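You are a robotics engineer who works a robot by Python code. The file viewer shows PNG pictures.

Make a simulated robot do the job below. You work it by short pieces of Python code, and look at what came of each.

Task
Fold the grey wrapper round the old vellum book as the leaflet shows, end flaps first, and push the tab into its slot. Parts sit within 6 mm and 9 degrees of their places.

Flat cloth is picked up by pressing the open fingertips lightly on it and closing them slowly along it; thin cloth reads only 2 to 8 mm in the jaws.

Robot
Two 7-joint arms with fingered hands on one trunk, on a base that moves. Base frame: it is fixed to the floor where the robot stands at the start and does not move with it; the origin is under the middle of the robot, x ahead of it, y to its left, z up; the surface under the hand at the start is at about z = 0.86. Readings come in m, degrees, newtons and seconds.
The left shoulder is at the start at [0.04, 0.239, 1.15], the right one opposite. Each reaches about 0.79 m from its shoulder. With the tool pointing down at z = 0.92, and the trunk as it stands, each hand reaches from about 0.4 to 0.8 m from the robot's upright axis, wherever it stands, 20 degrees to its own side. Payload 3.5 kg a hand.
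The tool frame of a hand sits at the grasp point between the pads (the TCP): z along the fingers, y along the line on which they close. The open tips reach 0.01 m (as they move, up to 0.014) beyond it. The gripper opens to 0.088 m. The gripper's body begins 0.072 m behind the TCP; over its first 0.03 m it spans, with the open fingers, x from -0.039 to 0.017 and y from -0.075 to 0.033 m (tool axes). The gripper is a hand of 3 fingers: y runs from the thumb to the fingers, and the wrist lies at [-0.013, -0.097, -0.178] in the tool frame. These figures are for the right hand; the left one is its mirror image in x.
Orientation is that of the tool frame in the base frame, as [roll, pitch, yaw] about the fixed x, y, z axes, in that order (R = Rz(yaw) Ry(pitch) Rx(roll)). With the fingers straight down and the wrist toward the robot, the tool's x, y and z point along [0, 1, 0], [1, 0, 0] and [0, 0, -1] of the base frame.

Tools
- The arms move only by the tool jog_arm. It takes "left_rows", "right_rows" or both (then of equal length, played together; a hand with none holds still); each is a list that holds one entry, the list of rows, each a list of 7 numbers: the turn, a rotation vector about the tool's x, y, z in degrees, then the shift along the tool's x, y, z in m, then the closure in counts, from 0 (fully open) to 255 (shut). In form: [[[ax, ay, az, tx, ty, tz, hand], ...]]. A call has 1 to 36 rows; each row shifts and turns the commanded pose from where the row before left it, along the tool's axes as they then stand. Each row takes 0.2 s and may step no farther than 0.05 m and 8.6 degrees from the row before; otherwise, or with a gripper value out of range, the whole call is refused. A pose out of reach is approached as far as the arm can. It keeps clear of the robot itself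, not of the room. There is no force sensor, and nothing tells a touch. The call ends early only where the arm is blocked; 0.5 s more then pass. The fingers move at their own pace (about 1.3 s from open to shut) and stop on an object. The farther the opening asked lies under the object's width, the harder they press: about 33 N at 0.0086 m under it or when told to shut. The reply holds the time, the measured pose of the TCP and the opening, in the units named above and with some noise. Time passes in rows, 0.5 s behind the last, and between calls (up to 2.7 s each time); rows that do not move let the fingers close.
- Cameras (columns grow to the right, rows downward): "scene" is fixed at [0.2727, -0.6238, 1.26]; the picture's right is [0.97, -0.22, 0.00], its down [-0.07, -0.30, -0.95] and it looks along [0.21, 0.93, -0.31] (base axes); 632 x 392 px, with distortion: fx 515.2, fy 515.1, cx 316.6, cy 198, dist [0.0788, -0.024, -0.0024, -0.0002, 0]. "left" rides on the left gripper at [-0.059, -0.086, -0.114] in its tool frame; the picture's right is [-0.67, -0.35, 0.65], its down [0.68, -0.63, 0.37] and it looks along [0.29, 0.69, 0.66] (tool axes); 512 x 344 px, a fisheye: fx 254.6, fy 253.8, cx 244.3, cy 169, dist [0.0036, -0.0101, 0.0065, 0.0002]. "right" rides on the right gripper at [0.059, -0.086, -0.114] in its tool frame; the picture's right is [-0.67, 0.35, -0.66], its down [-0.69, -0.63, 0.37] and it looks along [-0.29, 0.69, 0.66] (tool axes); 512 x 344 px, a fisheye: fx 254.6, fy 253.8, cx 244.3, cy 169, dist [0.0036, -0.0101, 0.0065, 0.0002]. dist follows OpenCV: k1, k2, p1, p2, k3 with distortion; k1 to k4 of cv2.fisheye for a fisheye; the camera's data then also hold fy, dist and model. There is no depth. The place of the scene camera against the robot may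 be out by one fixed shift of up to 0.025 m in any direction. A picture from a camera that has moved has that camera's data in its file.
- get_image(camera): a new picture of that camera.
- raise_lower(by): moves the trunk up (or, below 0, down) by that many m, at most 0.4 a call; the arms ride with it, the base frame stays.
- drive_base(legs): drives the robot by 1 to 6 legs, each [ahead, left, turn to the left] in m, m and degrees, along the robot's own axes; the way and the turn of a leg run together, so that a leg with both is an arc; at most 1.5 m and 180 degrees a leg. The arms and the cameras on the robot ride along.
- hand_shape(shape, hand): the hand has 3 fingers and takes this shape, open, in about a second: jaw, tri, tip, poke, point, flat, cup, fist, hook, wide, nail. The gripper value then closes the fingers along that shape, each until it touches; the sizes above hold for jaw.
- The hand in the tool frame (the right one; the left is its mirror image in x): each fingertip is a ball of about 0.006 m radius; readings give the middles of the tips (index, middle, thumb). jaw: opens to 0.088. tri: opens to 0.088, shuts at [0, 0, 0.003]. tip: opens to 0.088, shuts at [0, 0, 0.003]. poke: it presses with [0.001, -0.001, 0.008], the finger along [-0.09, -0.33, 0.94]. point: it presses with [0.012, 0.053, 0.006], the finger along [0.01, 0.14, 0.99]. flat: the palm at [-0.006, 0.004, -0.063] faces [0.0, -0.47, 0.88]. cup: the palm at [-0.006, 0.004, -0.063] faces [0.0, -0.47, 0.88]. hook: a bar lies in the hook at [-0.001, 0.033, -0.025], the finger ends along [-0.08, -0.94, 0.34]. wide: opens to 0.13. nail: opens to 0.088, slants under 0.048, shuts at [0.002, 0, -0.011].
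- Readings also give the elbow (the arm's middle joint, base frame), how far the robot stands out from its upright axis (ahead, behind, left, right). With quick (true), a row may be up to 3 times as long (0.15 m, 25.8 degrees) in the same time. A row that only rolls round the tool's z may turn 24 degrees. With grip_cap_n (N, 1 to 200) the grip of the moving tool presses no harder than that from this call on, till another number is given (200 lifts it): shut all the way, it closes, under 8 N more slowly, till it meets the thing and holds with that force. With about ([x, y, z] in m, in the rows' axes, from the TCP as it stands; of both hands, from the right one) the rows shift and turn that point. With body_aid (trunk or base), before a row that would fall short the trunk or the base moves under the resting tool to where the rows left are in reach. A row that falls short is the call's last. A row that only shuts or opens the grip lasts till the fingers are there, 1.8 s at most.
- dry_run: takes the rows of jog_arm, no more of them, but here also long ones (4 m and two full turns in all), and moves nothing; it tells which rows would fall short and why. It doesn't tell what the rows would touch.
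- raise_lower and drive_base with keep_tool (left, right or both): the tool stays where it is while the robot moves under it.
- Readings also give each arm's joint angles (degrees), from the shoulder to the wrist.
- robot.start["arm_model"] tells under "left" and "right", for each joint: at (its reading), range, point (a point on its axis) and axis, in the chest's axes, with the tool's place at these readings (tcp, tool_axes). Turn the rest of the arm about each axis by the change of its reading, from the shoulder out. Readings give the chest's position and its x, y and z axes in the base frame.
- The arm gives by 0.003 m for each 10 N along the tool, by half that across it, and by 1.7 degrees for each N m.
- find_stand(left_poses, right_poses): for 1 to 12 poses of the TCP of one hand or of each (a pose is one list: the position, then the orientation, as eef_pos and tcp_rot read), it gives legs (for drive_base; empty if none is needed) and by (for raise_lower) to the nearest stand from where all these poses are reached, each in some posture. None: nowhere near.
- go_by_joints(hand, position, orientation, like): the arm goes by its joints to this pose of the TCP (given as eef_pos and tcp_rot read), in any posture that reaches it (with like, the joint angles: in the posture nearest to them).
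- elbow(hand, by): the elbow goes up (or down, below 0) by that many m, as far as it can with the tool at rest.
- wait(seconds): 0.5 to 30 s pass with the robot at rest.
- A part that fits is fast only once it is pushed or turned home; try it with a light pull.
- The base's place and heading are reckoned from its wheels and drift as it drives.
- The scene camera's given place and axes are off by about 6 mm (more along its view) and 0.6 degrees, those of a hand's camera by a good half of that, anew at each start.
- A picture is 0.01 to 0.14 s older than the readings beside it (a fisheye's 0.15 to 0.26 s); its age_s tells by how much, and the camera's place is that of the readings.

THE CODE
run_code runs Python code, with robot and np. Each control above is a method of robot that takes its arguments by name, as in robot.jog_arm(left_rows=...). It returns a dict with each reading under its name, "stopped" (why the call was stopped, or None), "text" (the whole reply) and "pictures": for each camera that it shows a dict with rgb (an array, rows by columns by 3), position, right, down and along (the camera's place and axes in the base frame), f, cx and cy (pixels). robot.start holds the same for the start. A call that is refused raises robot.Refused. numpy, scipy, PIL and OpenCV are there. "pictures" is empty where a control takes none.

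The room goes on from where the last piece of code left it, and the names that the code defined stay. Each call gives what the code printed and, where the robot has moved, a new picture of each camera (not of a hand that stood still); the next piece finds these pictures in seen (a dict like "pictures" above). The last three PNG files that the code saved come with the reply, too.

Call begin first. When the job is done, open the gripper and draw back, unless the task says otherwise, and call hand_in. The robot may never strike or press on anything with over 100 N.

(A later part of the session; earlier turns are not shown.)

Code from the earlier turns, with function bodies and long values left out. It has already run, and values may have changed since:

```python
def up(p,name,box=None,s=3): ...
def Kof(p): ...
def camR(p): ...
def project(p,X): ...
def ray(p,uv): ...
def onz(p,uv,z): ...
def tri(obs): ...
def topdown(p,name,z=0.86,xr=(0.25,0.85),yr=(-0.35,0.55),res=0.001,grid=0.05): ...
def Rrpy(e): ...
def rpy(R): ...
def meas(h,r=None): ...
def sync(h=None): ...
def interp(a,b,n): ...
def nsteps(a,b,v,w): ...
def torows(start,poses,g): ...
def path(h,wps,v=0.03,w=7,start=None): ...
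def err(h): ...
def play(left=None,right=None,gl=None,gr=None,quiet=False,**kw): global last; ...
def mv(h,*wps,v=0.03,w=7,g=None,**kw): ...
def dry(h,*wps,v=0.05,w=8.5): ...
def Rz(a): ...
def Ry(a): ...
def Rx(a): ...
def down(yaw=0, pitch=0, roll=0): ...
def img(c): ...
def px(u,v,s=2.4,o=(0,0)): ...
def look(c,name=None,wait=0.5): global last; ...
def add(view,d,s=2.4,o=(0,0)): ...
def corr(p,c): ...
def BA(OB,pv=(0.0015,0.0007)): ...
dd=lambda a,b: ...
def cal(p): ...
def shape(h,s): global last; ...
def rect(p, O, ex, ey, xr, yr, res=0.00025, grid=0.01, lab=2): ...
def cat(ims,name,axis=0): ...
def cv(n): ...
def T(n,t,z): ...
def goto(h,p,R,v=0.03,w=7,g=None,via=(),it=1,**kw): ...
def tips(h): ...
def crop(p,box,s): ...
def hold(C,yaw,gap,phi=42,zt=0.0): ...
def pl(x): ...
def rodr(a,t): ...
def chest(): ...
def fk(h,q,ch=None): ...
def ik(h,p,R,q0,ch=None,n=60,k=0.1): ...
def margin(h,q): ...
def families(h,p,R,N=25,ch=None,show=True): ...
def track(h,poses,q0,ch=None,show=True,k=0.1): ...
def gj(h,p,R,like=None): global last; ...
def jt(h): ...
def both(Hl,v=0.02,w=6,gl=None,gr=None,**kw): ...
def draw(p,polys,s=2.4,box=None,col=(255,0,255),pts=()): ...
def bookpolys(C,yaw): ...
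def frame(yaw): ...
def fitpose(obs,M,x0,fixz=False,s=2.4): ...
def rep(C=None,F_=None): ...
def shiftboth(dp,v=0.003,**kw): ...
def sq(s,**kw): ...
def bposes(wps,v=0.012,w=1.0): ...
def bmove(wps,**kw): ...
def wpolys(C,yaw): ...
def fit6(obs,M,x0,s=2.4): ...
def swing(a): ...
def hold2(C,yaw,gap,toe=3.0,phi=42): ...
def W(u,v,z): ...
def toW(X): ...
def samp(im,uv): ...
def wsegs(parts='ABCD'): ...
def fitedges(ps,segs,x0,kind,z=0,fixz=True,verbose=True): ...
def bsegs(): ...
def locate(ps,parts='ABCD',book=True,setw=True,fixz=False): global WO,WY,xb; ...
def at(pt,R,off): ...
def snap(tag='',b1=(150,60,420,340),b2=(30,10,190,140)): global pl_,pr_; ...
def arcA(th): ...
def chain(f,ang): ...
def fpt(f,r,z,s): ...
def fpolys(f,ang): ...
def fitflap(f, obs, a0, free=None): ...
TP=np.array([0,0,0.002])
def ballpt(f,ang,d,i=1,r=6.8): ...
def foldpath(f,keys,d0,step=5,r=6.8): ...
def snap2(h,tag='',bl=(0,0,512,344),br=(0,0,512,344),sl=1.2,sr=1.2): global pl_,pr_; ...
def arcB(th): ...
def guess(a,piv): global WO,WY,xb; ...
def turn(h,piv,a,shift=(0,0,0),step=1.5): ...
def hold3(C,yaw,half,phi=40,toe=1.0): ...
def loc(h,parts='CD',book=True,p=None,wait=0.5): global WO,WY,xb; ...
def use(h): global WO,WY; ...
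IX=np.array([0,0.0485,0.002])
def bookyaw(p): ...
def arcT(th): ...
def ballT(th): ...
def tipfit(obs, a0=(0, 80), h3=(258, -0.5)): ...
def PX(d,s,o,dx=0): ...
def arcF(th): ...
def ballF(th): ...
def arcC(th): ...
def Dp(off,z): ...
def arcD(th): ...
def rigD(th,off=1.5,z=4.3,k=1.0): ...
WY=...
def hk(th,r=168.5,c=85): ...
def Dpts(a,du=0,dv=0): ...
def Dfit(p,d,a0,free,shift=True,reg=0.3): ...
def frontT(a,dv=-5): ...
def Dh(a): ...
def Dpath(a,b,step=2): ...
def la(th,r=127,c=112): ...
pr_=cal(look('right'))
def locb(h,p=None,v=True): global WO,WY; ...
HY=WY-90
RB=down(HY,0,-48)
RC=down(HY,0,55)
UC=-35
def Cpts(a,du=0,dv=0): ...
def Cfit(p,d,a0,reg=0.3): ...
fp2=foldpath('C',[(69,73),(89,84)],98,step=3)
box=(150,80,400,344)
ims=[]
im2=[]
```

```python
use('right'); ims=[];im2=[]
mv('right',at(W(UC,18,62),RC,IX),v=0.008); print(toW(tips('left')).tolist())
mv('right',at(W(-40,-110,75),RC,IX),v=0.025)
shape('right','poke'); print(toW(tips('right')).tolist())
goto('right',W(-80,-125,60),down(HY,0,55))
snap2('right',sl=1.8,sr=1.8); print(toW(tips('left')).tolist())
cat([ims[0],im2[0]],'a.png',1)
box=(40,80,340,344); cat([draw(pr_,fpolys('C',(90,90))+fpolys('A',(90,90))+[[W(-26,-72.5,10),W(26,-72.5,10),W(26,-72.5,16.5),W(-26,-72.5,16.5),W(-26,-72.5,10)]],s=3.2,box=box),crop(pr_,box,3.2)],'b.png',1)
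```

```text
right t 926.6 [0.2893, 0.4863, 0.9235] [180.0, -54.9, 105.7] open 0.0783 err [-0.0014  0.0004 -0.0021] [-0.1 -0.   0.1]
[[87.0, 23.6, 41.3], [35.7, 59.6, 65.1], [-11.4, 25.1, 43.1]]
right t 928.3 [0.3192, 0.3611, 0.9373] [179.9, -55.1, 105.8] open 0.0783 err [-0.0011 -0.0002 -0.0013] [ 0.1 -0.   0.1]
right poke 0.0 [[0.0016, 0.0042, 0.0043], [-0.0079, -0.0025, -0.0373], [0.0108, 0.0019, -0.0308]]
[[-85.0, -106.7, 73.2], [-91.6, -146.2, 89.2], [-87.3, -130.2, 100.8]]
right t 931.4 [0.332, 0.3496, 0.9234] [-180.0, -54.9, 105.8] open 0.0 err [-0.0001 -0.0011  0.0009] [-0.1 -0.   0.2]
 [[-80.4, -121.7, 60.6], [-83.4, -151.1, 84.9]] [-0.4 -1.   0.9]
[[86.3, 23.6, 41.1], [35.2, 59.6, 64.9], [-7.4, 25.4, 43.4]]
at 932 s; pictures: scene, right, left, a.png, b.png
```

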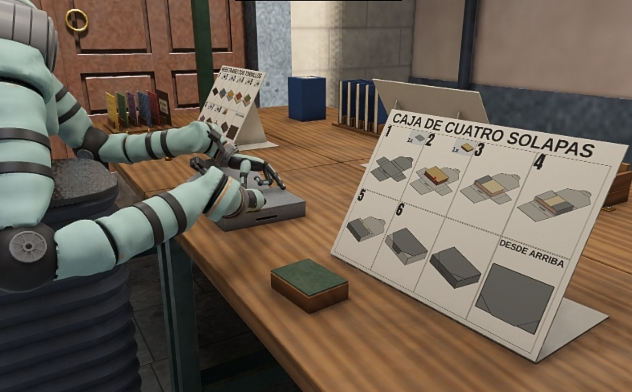

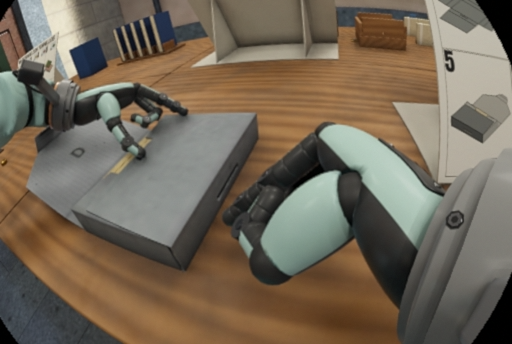

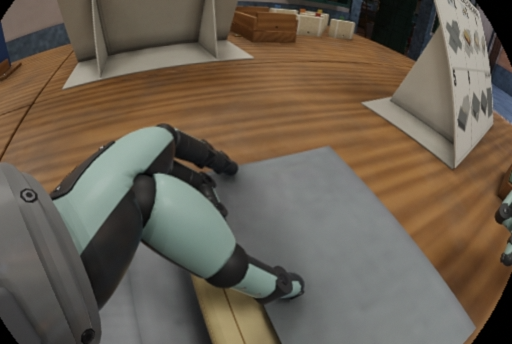

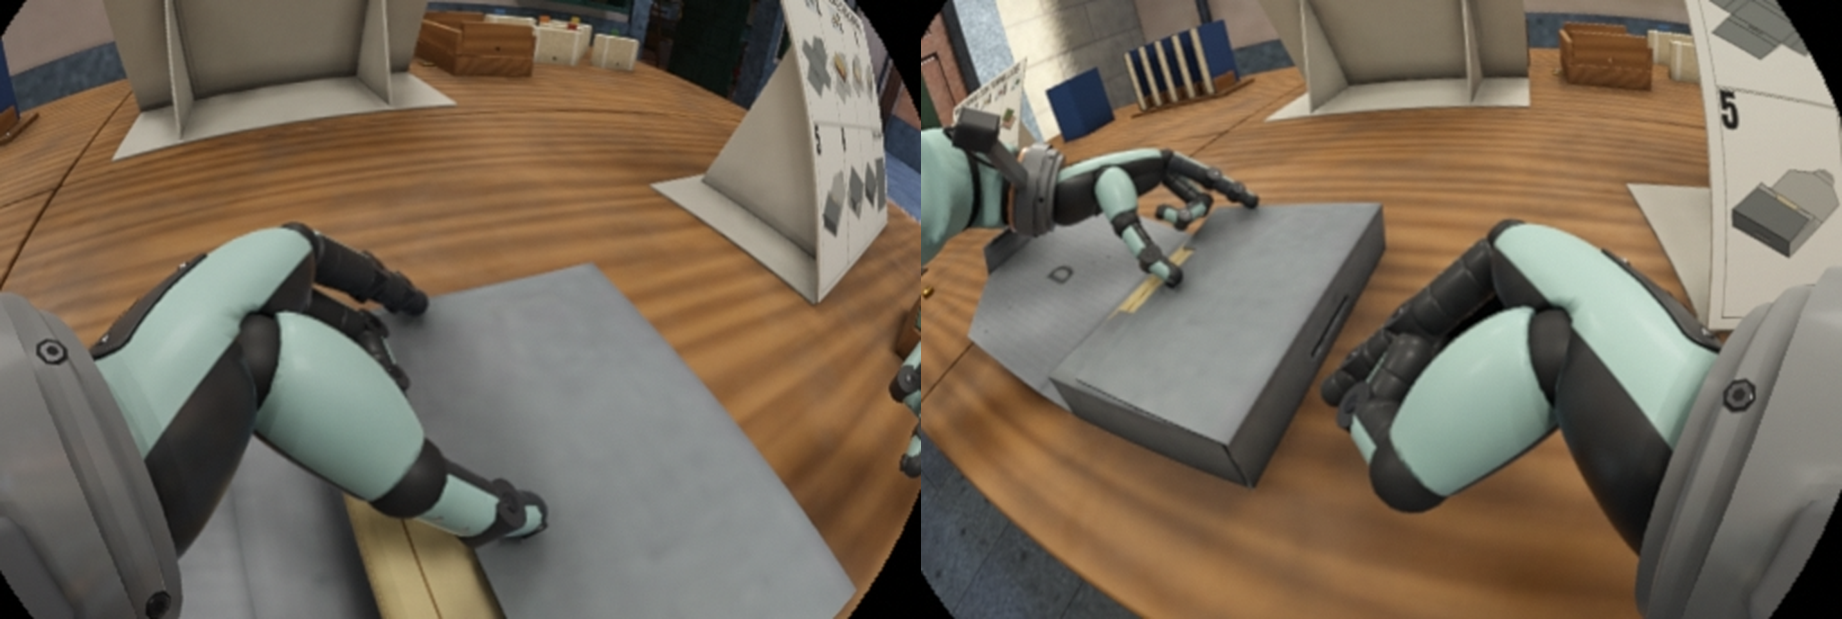

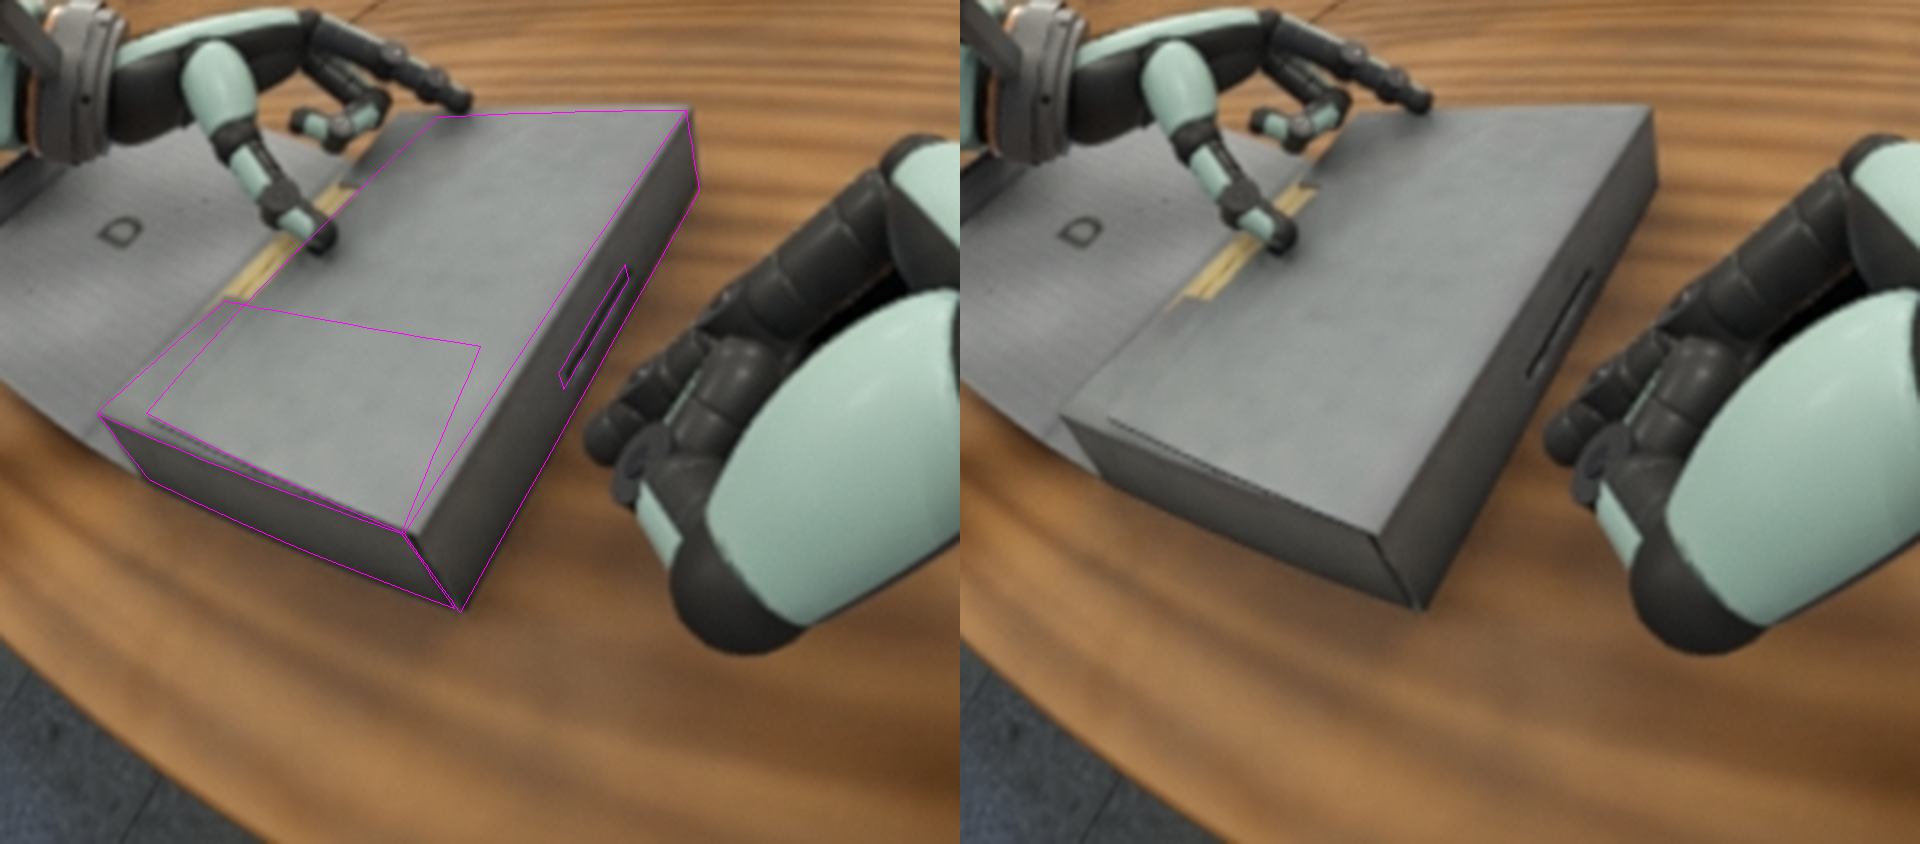

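```python
use('right'); ims=[];im2=[]
PK=np.array([0.0016,0.0042,0.0043]); RP=down(HY,0,50)
goto('right',*at(W(-82,-55,50),RP,PK),via=[at(W(-82,-80,62),RP,PK)],v=0.015)
for z in (45,43,41.5,40):
    mv('right',at(W(-82,-55,z),RP,PK),v=0.003,quiet=True); print(z,toW(tips('right'))[0],(err('right')[0]@frame(WY)*1000).round(1),err('right')[1])
snap2('right',sl=1.8,sr=1.8); print(toW(tips('left')).tolist())
cat([ims[0],im2[0]],'a.png',1)
```

```text
right t 935.5 [0.3069, 0.4136, 0.9137] [179.9, -50.2, 106.0] open 0.0 err [-0.0016  0.0013 -0.0003] [ 0.2 -0.   0.3]
45 [-87.5 -52.9  45.8] [-1.4  2.1  0. ] [ 0.2 -0.1  0.3]
43 [-87.3 -53.1  43.1] [-1.1  2.  -0.7] [ 0.2 -0.1  0.3]
41.5 [-87.1 -53.2  42.9] [-0.9  1.9  0.6] [ 0.2 -0.1  0.3]
40 [-85.5 -54.3  44.3] [0.5 1.5 2.5] [ 0.4 -0.1 -0. ]
 [[-85.5, -54.3, 44.3], [-88.8, -80.9, 69.9]] [0.5 1.5 2.5]
[[86.5, 24.0, 40.7], [35.2, 60.0, 64.4], [-7.6, 24.9, 43.2]]
at 938 s; pictures: scene, right, a.png
```

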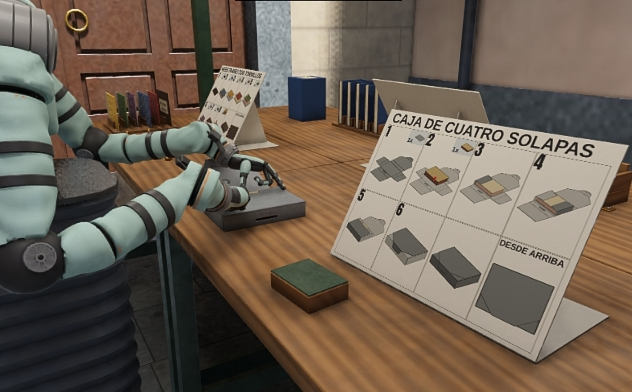

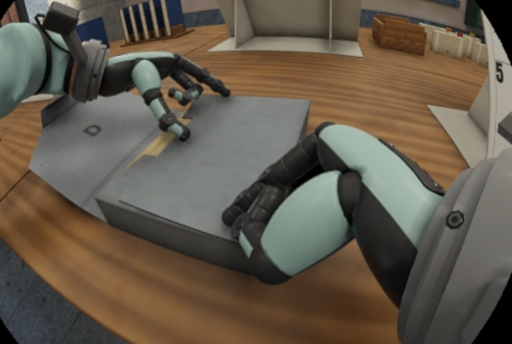

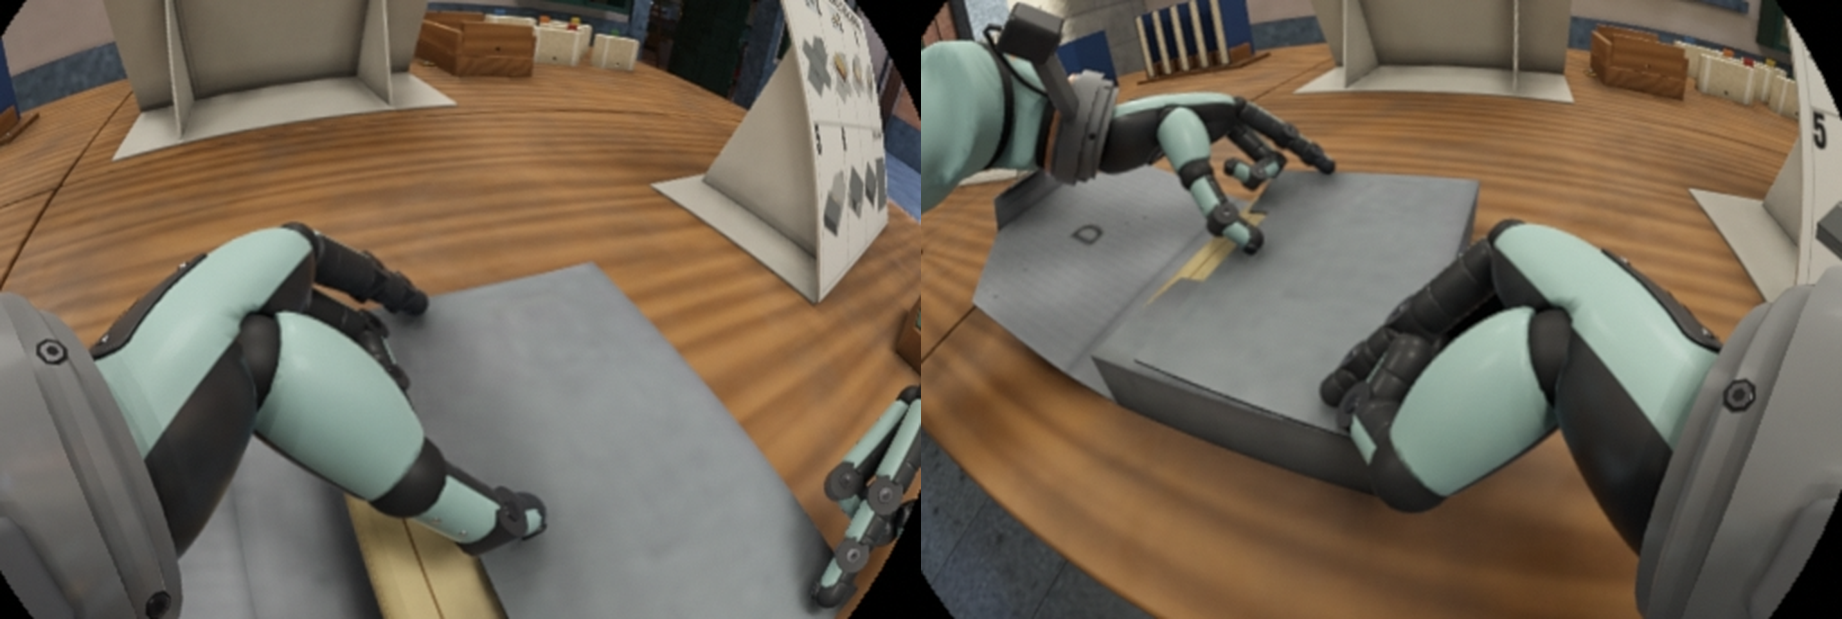

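```python
use('left'); ims=[];im2=[]
mv('left',at(W(86,24,55),RB,IX),v=0.004); snap2('left',sl=1.8,sr=1.8)
use('right'); print(toW(tips('right'))[0],(err('right')[0]@frame(WY)*1000).round(1))
cat([ims[0],im2[0]],'a.png',1)
```

```text
left t 941.1 [0.403, 0.5306, 0.9204] [179.9, 47.8, 105.4] open 0.0826 err [-0.0011  0.001   0.0016] [ 0.2 -0.  -0.1]
 [[85.3, 24.7, 55.8], [-13.3, 25.8, 57.3]] [-0.8  1.3  1.6]
[-92.8 -57.1  43. ] [-0.8  1.1 -0.5]
at 941 s; pictures: scene, left, a.png
```

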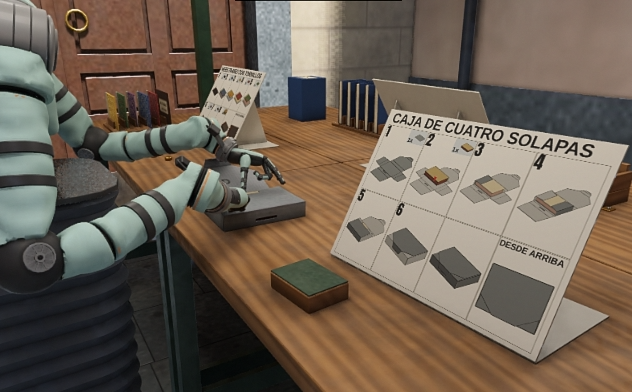

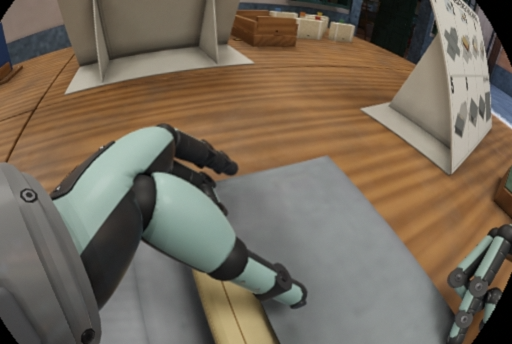

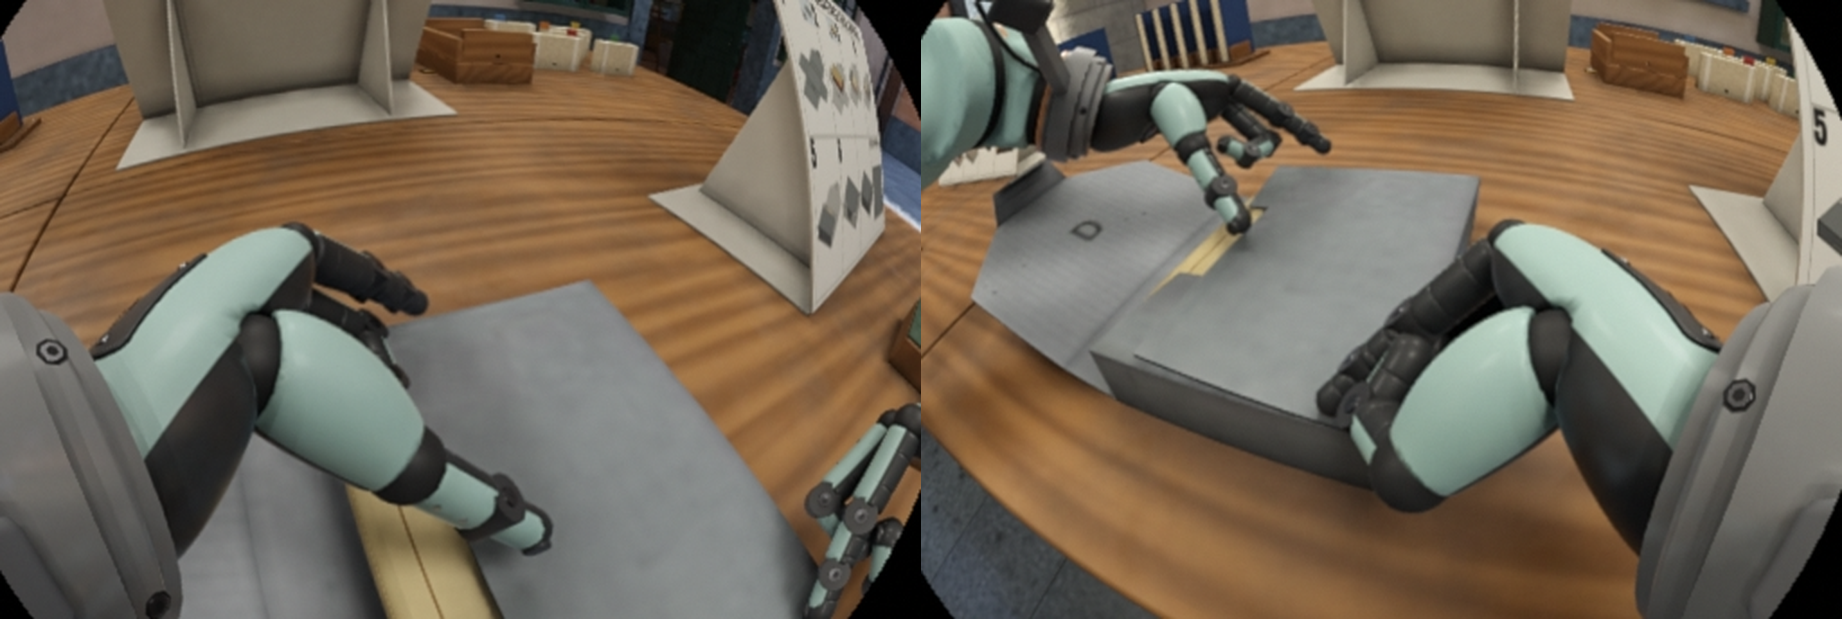

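```python
use('left'); mv('left',at(W(86,23,41),RB,IX),v=0.006)
use('right'); print(toW(tips('right'))[0],(err('right')[0]@frame(WY)*1000).round(1))
mv('right',at(W(-82,-55,49),RP,PK),v=0.004); last=robot.wait(seconds=1); print(toW(tips('right'))[0],last['right_fingertips'])
PK=np.array([0.0016,0.0,0.0043])
goto('right',*at(W(-76,-57,49),RP,PK),v=0.004)
mv('right',at(W(-76,-57,40.5),RP,PK),v=0.003)
for i in range(6):
    last=robot.wait(seconds=1); print(toW(tips('right'))[0],(err('right')[0]@frame(WY)*1000).round(1),last['right_fingertips'][0])
```

```text
left t 942.0 [0.4033, 0.5286, 0.9066] [-180.0, 47.8, 105.5] open 0.0826 err [-0.001  -0.      0.0018] [ 0.2  0.1 -0.1]
[-92.9 -57.1  43. ] [-0.9  1.1 -0.5]
right t 942.9 [0.3062, 0.4136, 0.9105] [179.8, -50.1, 106.0] open 0.0 err [-0.0023  0.0013 -0.0025] [ 0.1 -0.1  0.3]
[-88.6 -54.4  47.8] [[0.0019, -0.0006, 0.0024], [-0.0077, -0.0034, -0.0394], [0.0052, -0.0031, -0.0343]]
right t 945.2 [0.3187, 0.4134, 0.9136] [-179.9, -50.1, 105.3] open 0.0 err [-0.0001  0.0003  0.0006] [ 0.1  0.1 -0.2]
right t 946.1 [0.3207, 0.4138, 0.9054] [-179.9, -50.2, 105.4] open 0.0 err [0.0019 0.0007 0.0009] [ 0.2  0.1 -0.1]
[-74.3 -57.8  43.6] [1.6 0.1 1.2] [0.0025, 0.0001, 0.0024]
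[-74.3 -57.7  43.4] [1.6 0.2 1. ] [0.0025, 0.0001, 0.0024]
[-76.5 -57.   45.2] [-1.1  0.3  3. ] [0.0027, 0.0006, 0.003]
[-76.4 -56.9  45.1] [-1.   0.4  2.9] [0.0027, 0.0006, 0.003]
[-76.3 -56.9  45.1] [-0.9  0.4  2.9] [0.0027, 0.0006, 0.003]
[-76.1 -57.2  44.9] [-0.7  0.1  2.7] [0.0027, 0.0006, 0.003]
at 952 s; pictures: scene, right, left
```

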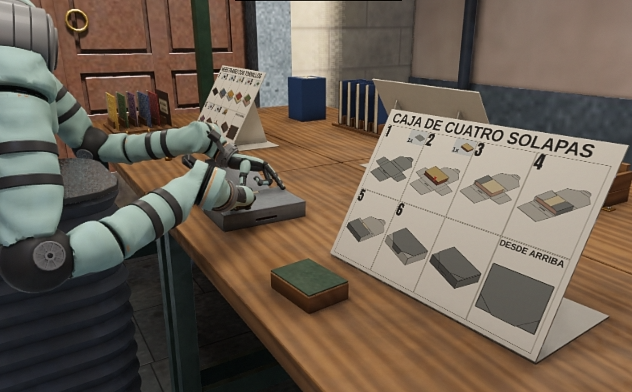

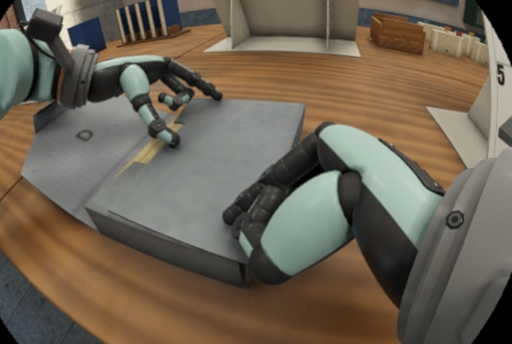

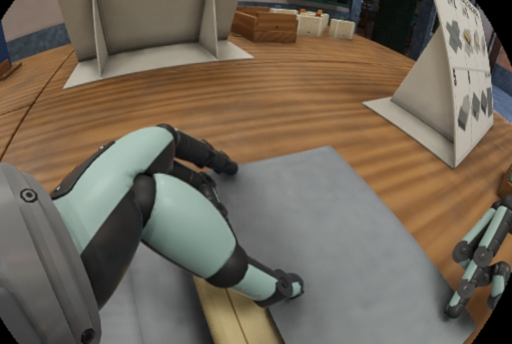

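```python
use('left'); ims=[];im2=[]
mv('left',at(W(86,26,58),RB,IX),v=0.006); snap2('left')
RL=down(HY,0,-58)
wp=[at(W(0,120,140),RB,TP),at(W(0,290,130),RL,TP),at(W(0,295,28),RL,TP),at(W(0,238,24),RL,TP)]
keysD=[(10,9),(25,30),(45,50),(65,66),(86,80),(90,90)]
fpD=foldpath('D',keysD,128,step=3)
def leanD(i): return down(HY,0,-58+13*min(1,max(0,(i-20)/25)))
print(len(fpD),dry('left',*wp,*[at(W(0,r,z),leanD(i),TP) for i,(r,z) in list(enumerate(fpD))[::5]]))
mv('left',*wp[:3],v=0.025); goto('left',*wp[3],v=0.012); snap2('left')
use('right'); print(toW(tips('right'))[0]); use('left')
cat(ims,'a.png',1); cat(im2,'b.png',1)
```

```text
left t 954.9 [0.4027, 0.5316, 0.923] [-180.0, 47.7, 105.5] open 0.0822 err [-0.0008  0.0001  0.0012] [ 0.3  0.1 -0.1]
 [[86.6, 26.5, 58.4], [-13.6, 27.2, 60.0]] [-0.7  0.3  1.2]
55 every row is in reach
left fingertips at the last pose, as now bent (base frame): [[0.431, 0.476, 0.931], [0.371, 0.496, 0.956], [0.335, 0.45, 0.932]]
left t 959.0 [0.2925, 0.7815, 0.8931] [-179.6, 58.0, 105.9] open 0.0822 err [-0.0025  0.0008  0.0015] [-0.1  0.2 -0. ]
left t 961.3 [0.3112, 0.7247, 0.8873] [179.7, 58.2, 105.4] open 0.0822 err [ 0.0009 -0.0011 -0.0003] [-0.2 -0.2  0.1]
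 [[50.4, 236.9, 23.1], [-49.8, 237.5, 24.3]] [ 0.6 -1.3 -0.3]
[-83.8 -61.4  47.3]
at 961 s; pictures: scene, left, a.png, b.png
```

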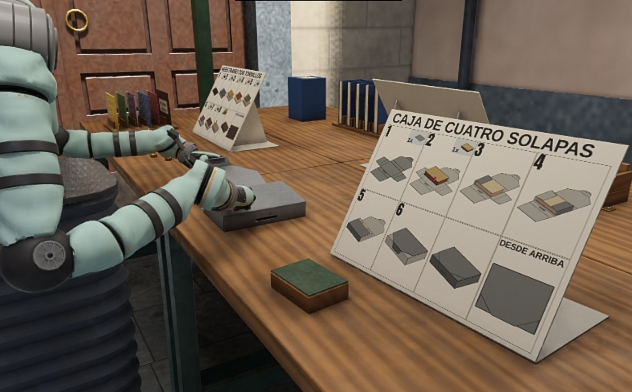

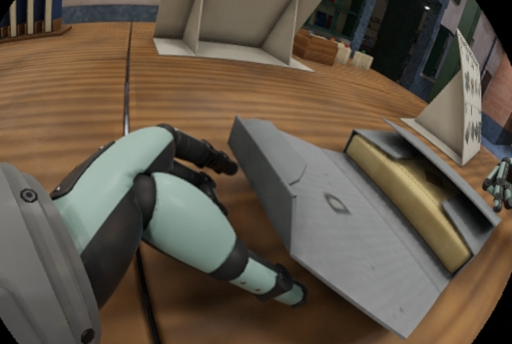

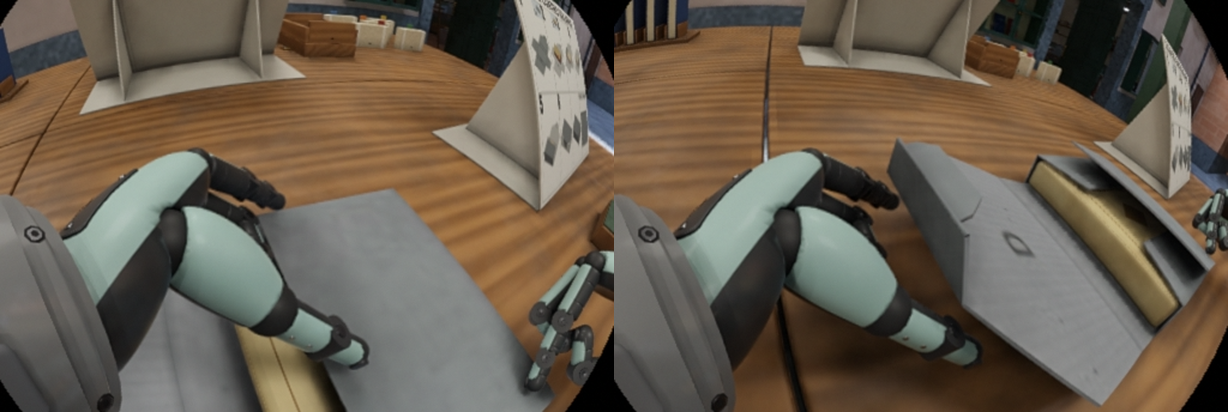

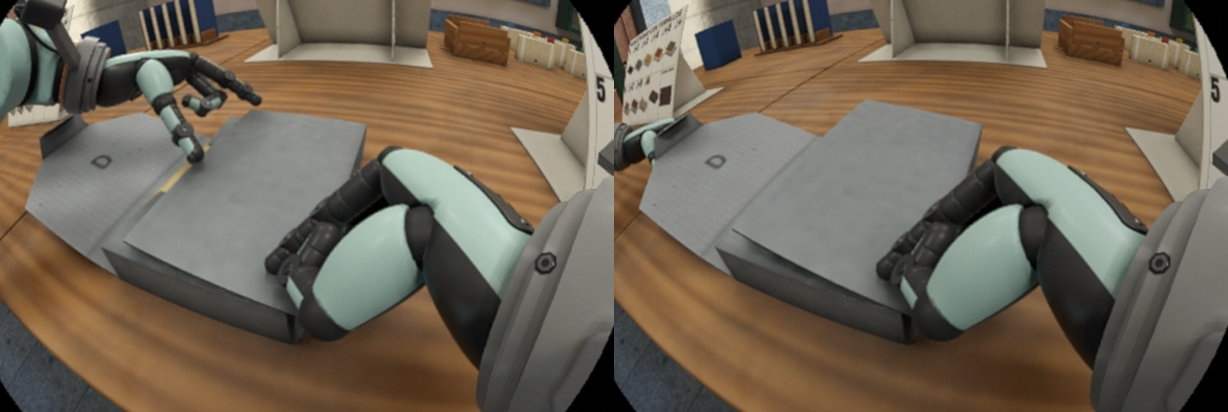

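```python
use('right'); ims=[];im2=[]
mv('right',at(W(-76,-53,37),RP,PK),v=0.002)
for i in range(2):
    last=robot.wait(seconds=1); print(toW(tips('right'))[0],(err('right')[0]@frame(WY)*1000).round(1),last['right_fingertips'][0])
snap2('right',sl=1.8,sr=1.8)
cat([ims[0],im2[0]],'a.png',1)
```

```text
right t 962.4 [0.3174, 0.4177, 0.9037] [-180.0, -50.4, 105.4] open 0.0 err [-0.0003  0.0007  0.0027] [ 0.4  0.1 -0.2]
[-82.1 -55.   43.4] [-1.7  0.6  3.8] [0.0019, -0.0044, 0.0006]
[-78.6 -54.7  44.9] [-1.5 -0.6  5.8] [0.0025, -0.0011, 0.0021]
 [[-78.6, -54.7, 44.9], [-80.3, -81.6, 69.0]] [-1.5 -0.6  5.8]
at 964 s; pictures: scene, right, a.png
```

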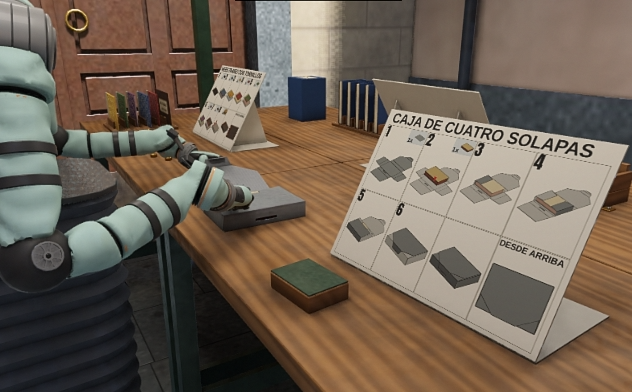

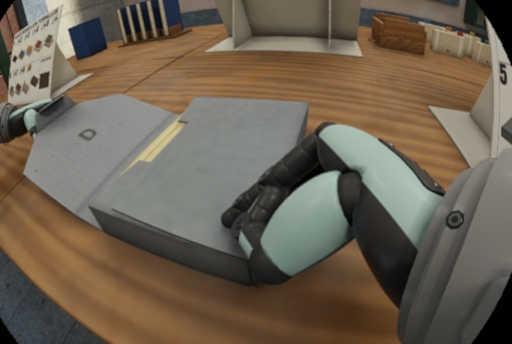

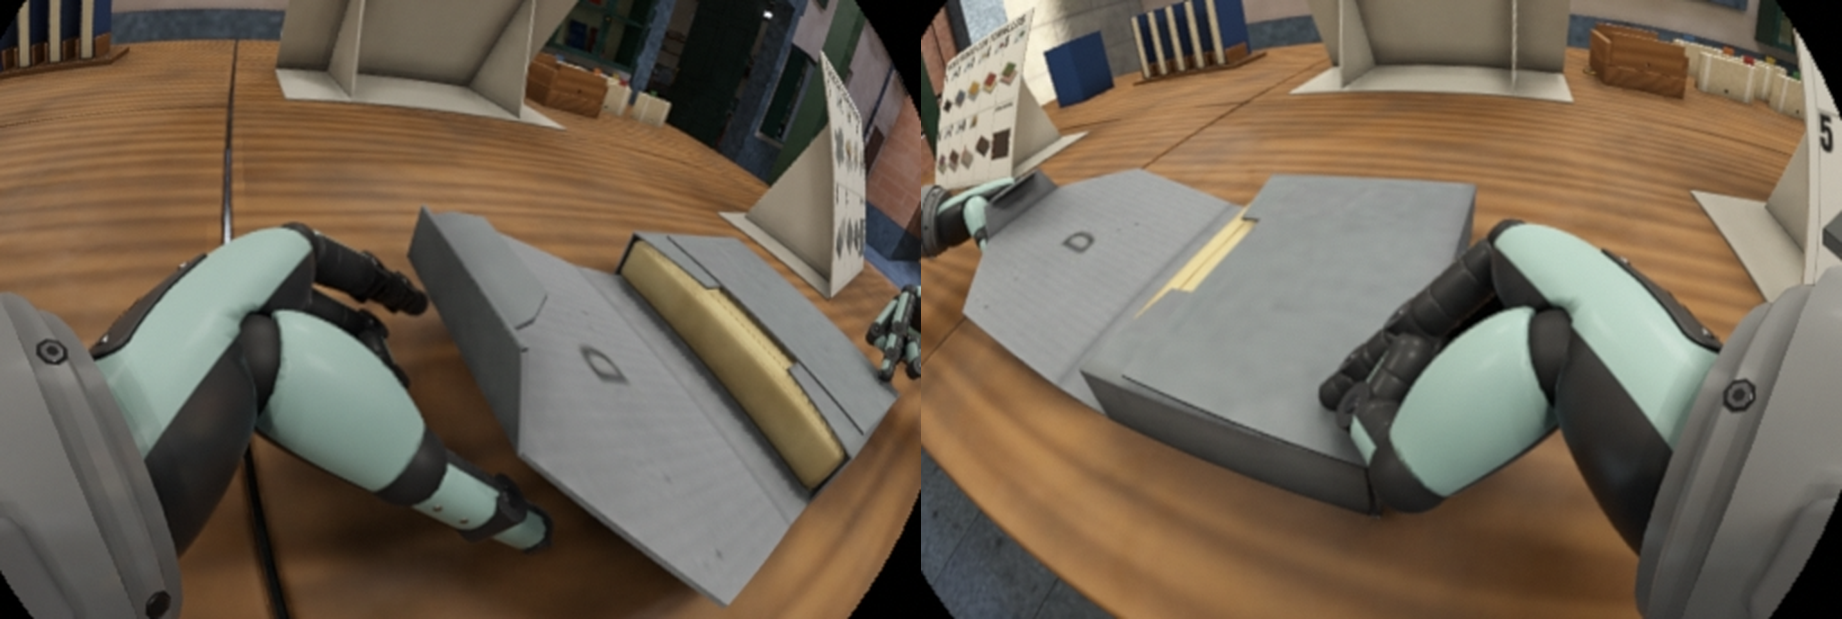

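```python
use('left'); ims=[];im2=[]
b=ballpt('D',(10,9),128)
P_=[at(W(0,r,z),leanD(i),TP) for i,(r,z) in enumerate(fpD)]
mv('left',at(W(0,b[0],b[1]),RL,TP),*P_[:22],v=0.012); snap2('left'); use('right'); print(toW(tips('right'))[0],(err('right')[0]@frame(WY)*1000).round(1)); use('left')
mv('left',*P_[22:37],v=0.012); snap2('left'); use('right'); print(toW(tips('right'))[0],(err('right')[0]@frame(WY)*1000).round(1)); use('left')
cat(ims,'a.png',1); cat(im2,'b.png',1)
```

```text
left t 970.2 [0.3415, 0.6149, 1.0058] [179.7, 57.5, 105.2] open 0.073 err [ 0.0006 -0.0014 -0.0018] [ 0.  -0.2 -0.1]
 [[50.1, 123.5, 143.1], [-46.2, 123.4, 143.8]] [ 0.2 -1.5 -1.8]
[-76.3 -54.   44.2] [-1.5 -0.4  6.1]
left t 973.9 [0.3693, 0.5179, 0.9936] [180.0, 49.5, 105.2] open 0.0724 err [ 0.0015 -0.0021 -0.001 ] [ 0.2  0.  -0.4]
 [[50.8, 22.4, 130.7], [-44.2, 22.2, 130.6]] [ 0.9 -2.4 -1. ]
[-76.3 -54.1  44.2] [-1.5 -0.5  6.1]
at 974 s; pictures: scene, left, a.png, b.png
```

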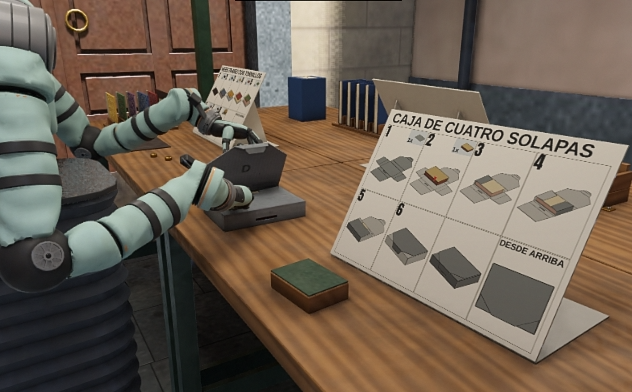

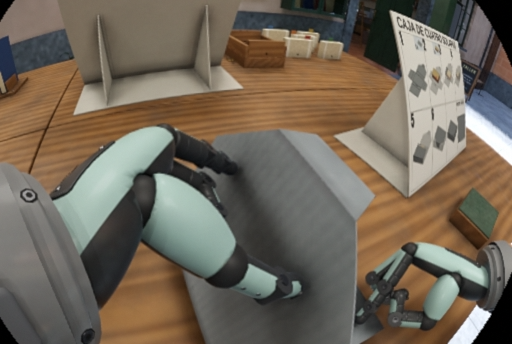

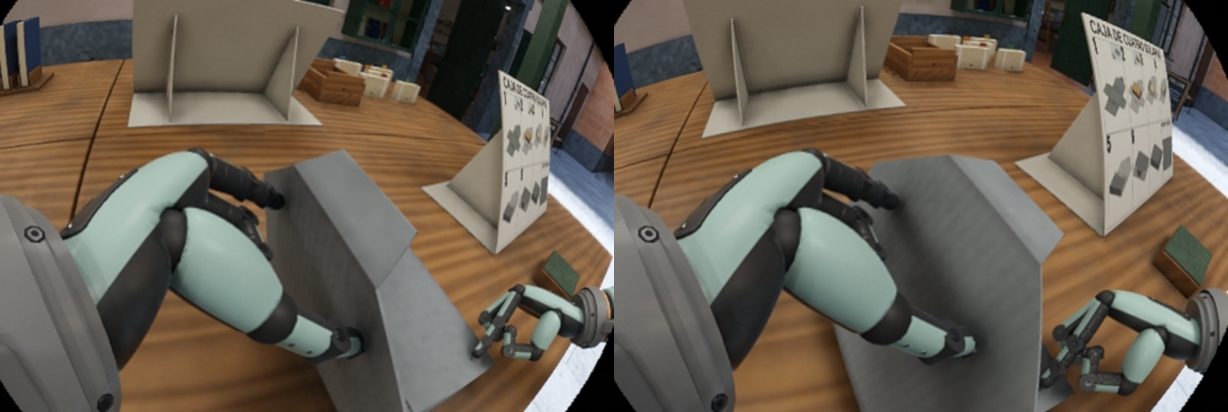

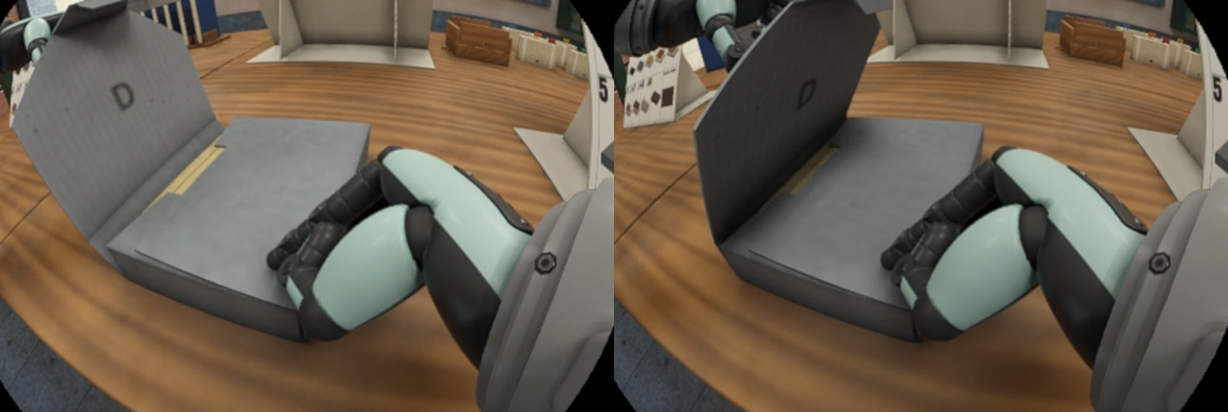

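```python
use('left'); ims=[];im2=[]
mv('left',*P_[37:48],v=0.01); snap2('left',sl=1.8,sr=1.8); use('right'); print(toW(tips('right'))[0],(err('right')[0]@frame(WY)*1000).round(1))
cat([ims[0],im2[0]],'a.png',1)
box=(50,30,330,300); cat([draw(pr_,fpolys('D',(84,76,63,88)),s=3.4,box=box),crop(pr_,box,3.4)],'b.png',1); use('left')
```

```text
left t 978.7 [0.3826, 0.469, 0.9459] [179.9, 45.0, 105.1] open 0.0781 err [ 0.0012 -0.0023 -0.0015] [ 0.  -0.1 -0.4]
 [[50.5, -29.2, 82.2], [-45.3, -28.6, 84.0]] [ 0.5 -2.5 -1.5]
[-75.9 -52.2  44.3] [-1.9  1.3  5.9]
at 979 s; pictures: scene, left, a.png, b.png
```

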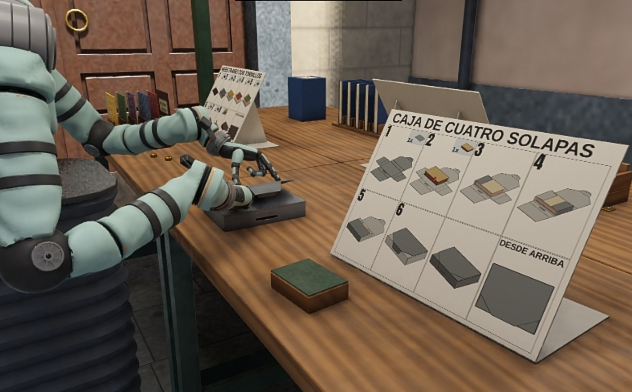

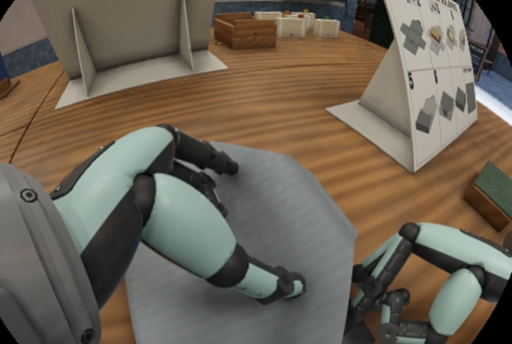

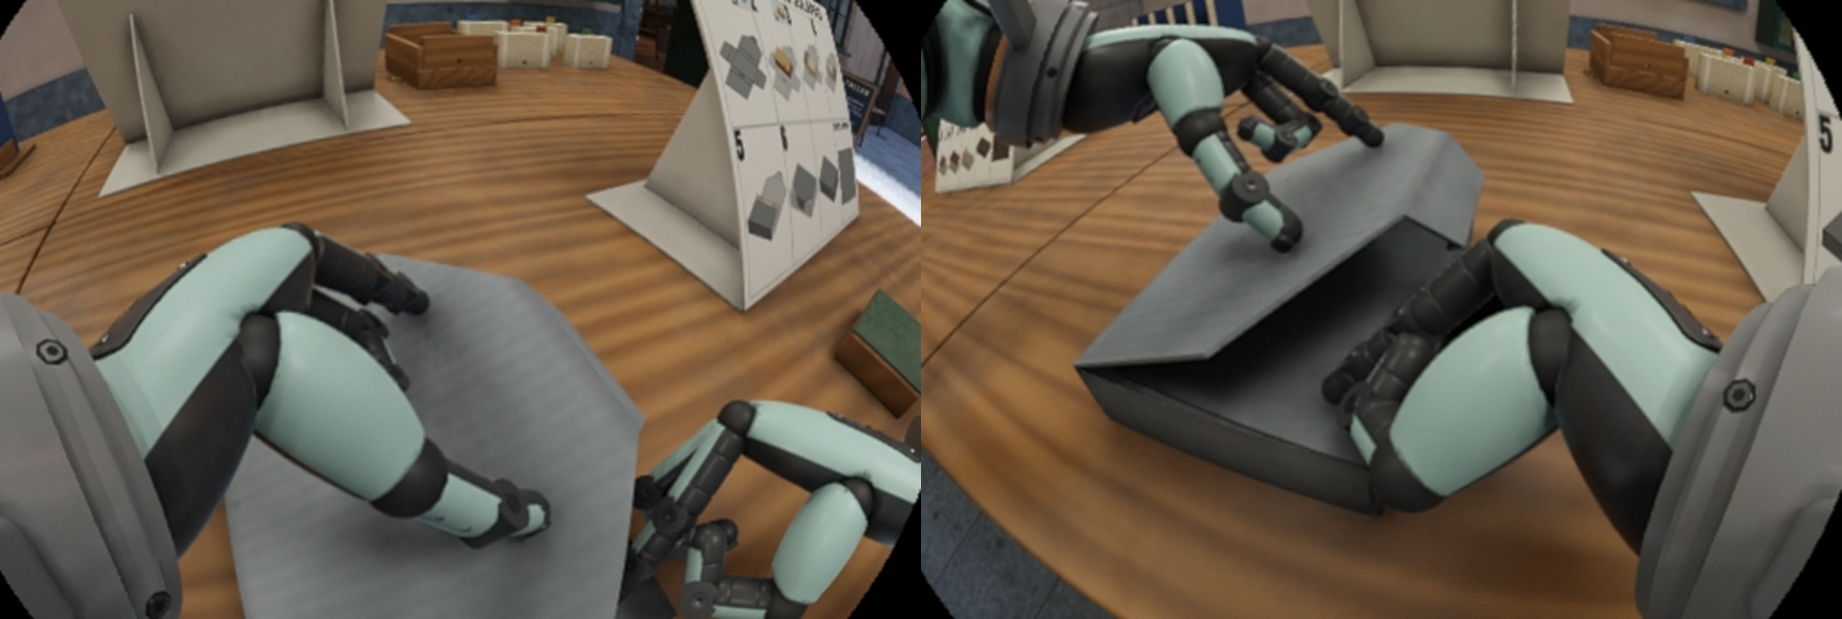

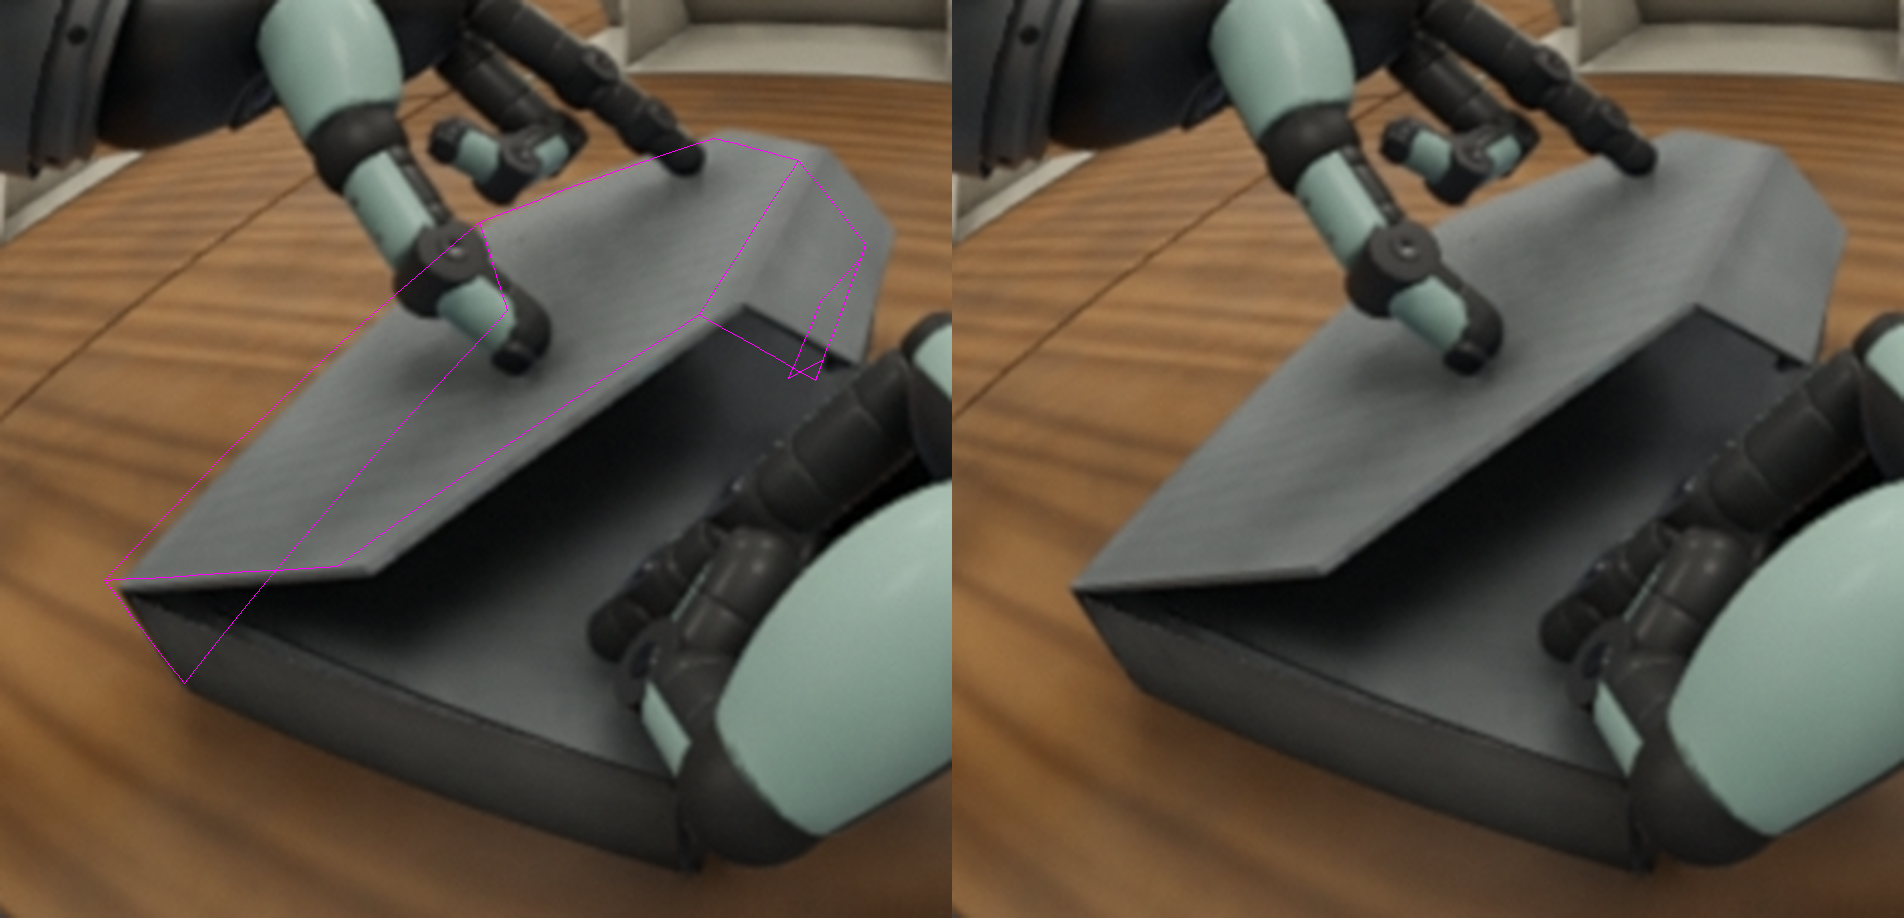

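```python
use('right')
d=PX({'s-':(373,572),'s+':(735,131),'h3+':(826,150),'h3-':(744,305),'h4+':(892,232),'h4-':(864,364),'h2-':(120,590),'h1-':(186,688)},3.4,(50,30))
aD,sh=Dfit(pr_,d,(90,70,63,88),[0,1,2],reg=0.2); print(toW(tips('left')).tolist()); use('left')
```

```text
D [94.9 63.7 61.4 88. ] shift [-0.6 -1.5] rms 0.98 [[71.5, -1.0], [68.2, 38.9], [-69.2, 92.7], [-88.5, 76.4], [-80.5, 66.2]]
[[50.4, -26.7, 82.2], [-2.1, 8.2, 106.6], [-45.4, -26.2, 84.0]]
at 979 s; pictures: none, as the robot has not moved
```

```python
use('right'); ims=[];im2=[]
RT=down(HY,0,-45)
def Lp(a,d): r,z=ballpt('D',a,d); return at(W(0.5,r-1.5,z),RT,TP)
sync('left')
mv('left',*[Lp(np.array([95,64])+(np.array([92,81])-[95,64])*s,104.2-1.5*s) for s in np.linspace(0.1,1,10)],v=0.005); snap2('left')
mv('right',at(W(-80,-60,50),RP,PK),v=0.004); mv('right',at(W(-90,-120,55),down(HY,0,55),PK),v=0.015); snap2('left')
cat(ims,'a.png',1); cat(im2,'b.png',1)
box=(70,70,300,290); cat([draw(pr_,fpolys('D',(92,81,61,88))+[[W(-26,-72.5,10),W(26,-72.5,10),W(26,-72.5,16.5),W(-26,-72.5,16.5),W(-26,-72.5,10)]],s=4,box=box),crop(pr_,box,4)],'c.png',1)
```

```text
left t 983.3 [0.3829, 0.4647, 0.9231] [-180.0, 45.1, 105.8] open 0.0781 err [-0.0011  0.0005  0.0009] [-0.1 -0.   0.2]
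 [[49.6, -30.4, 59.3], [-45.7, -31.2, 61.1]] [-0.9  0.8  0.9]
right t 984.7 [0.3173, 0.4099, 0.9152] [-179.9, -50.3, 105.3] open 0.0 err [0.0015 0.0008 0.0012] [ 0.3  0.1 -0.2]
right t 986.7 [0.3233, 0.3473, 0.9204] [-180.0, -55.0, 105.5] open 0.0 err [ 0.001  -0.0013  0.0017] [-0.   0.  -0.1]
 [[52.3, -30.8, 57.6], [-42.5, -31.1, 60.2]] [ 1.8  0.3 -0.8]
at 987 s; pictures: scene, right, left, a.png, b.png, c.png
```

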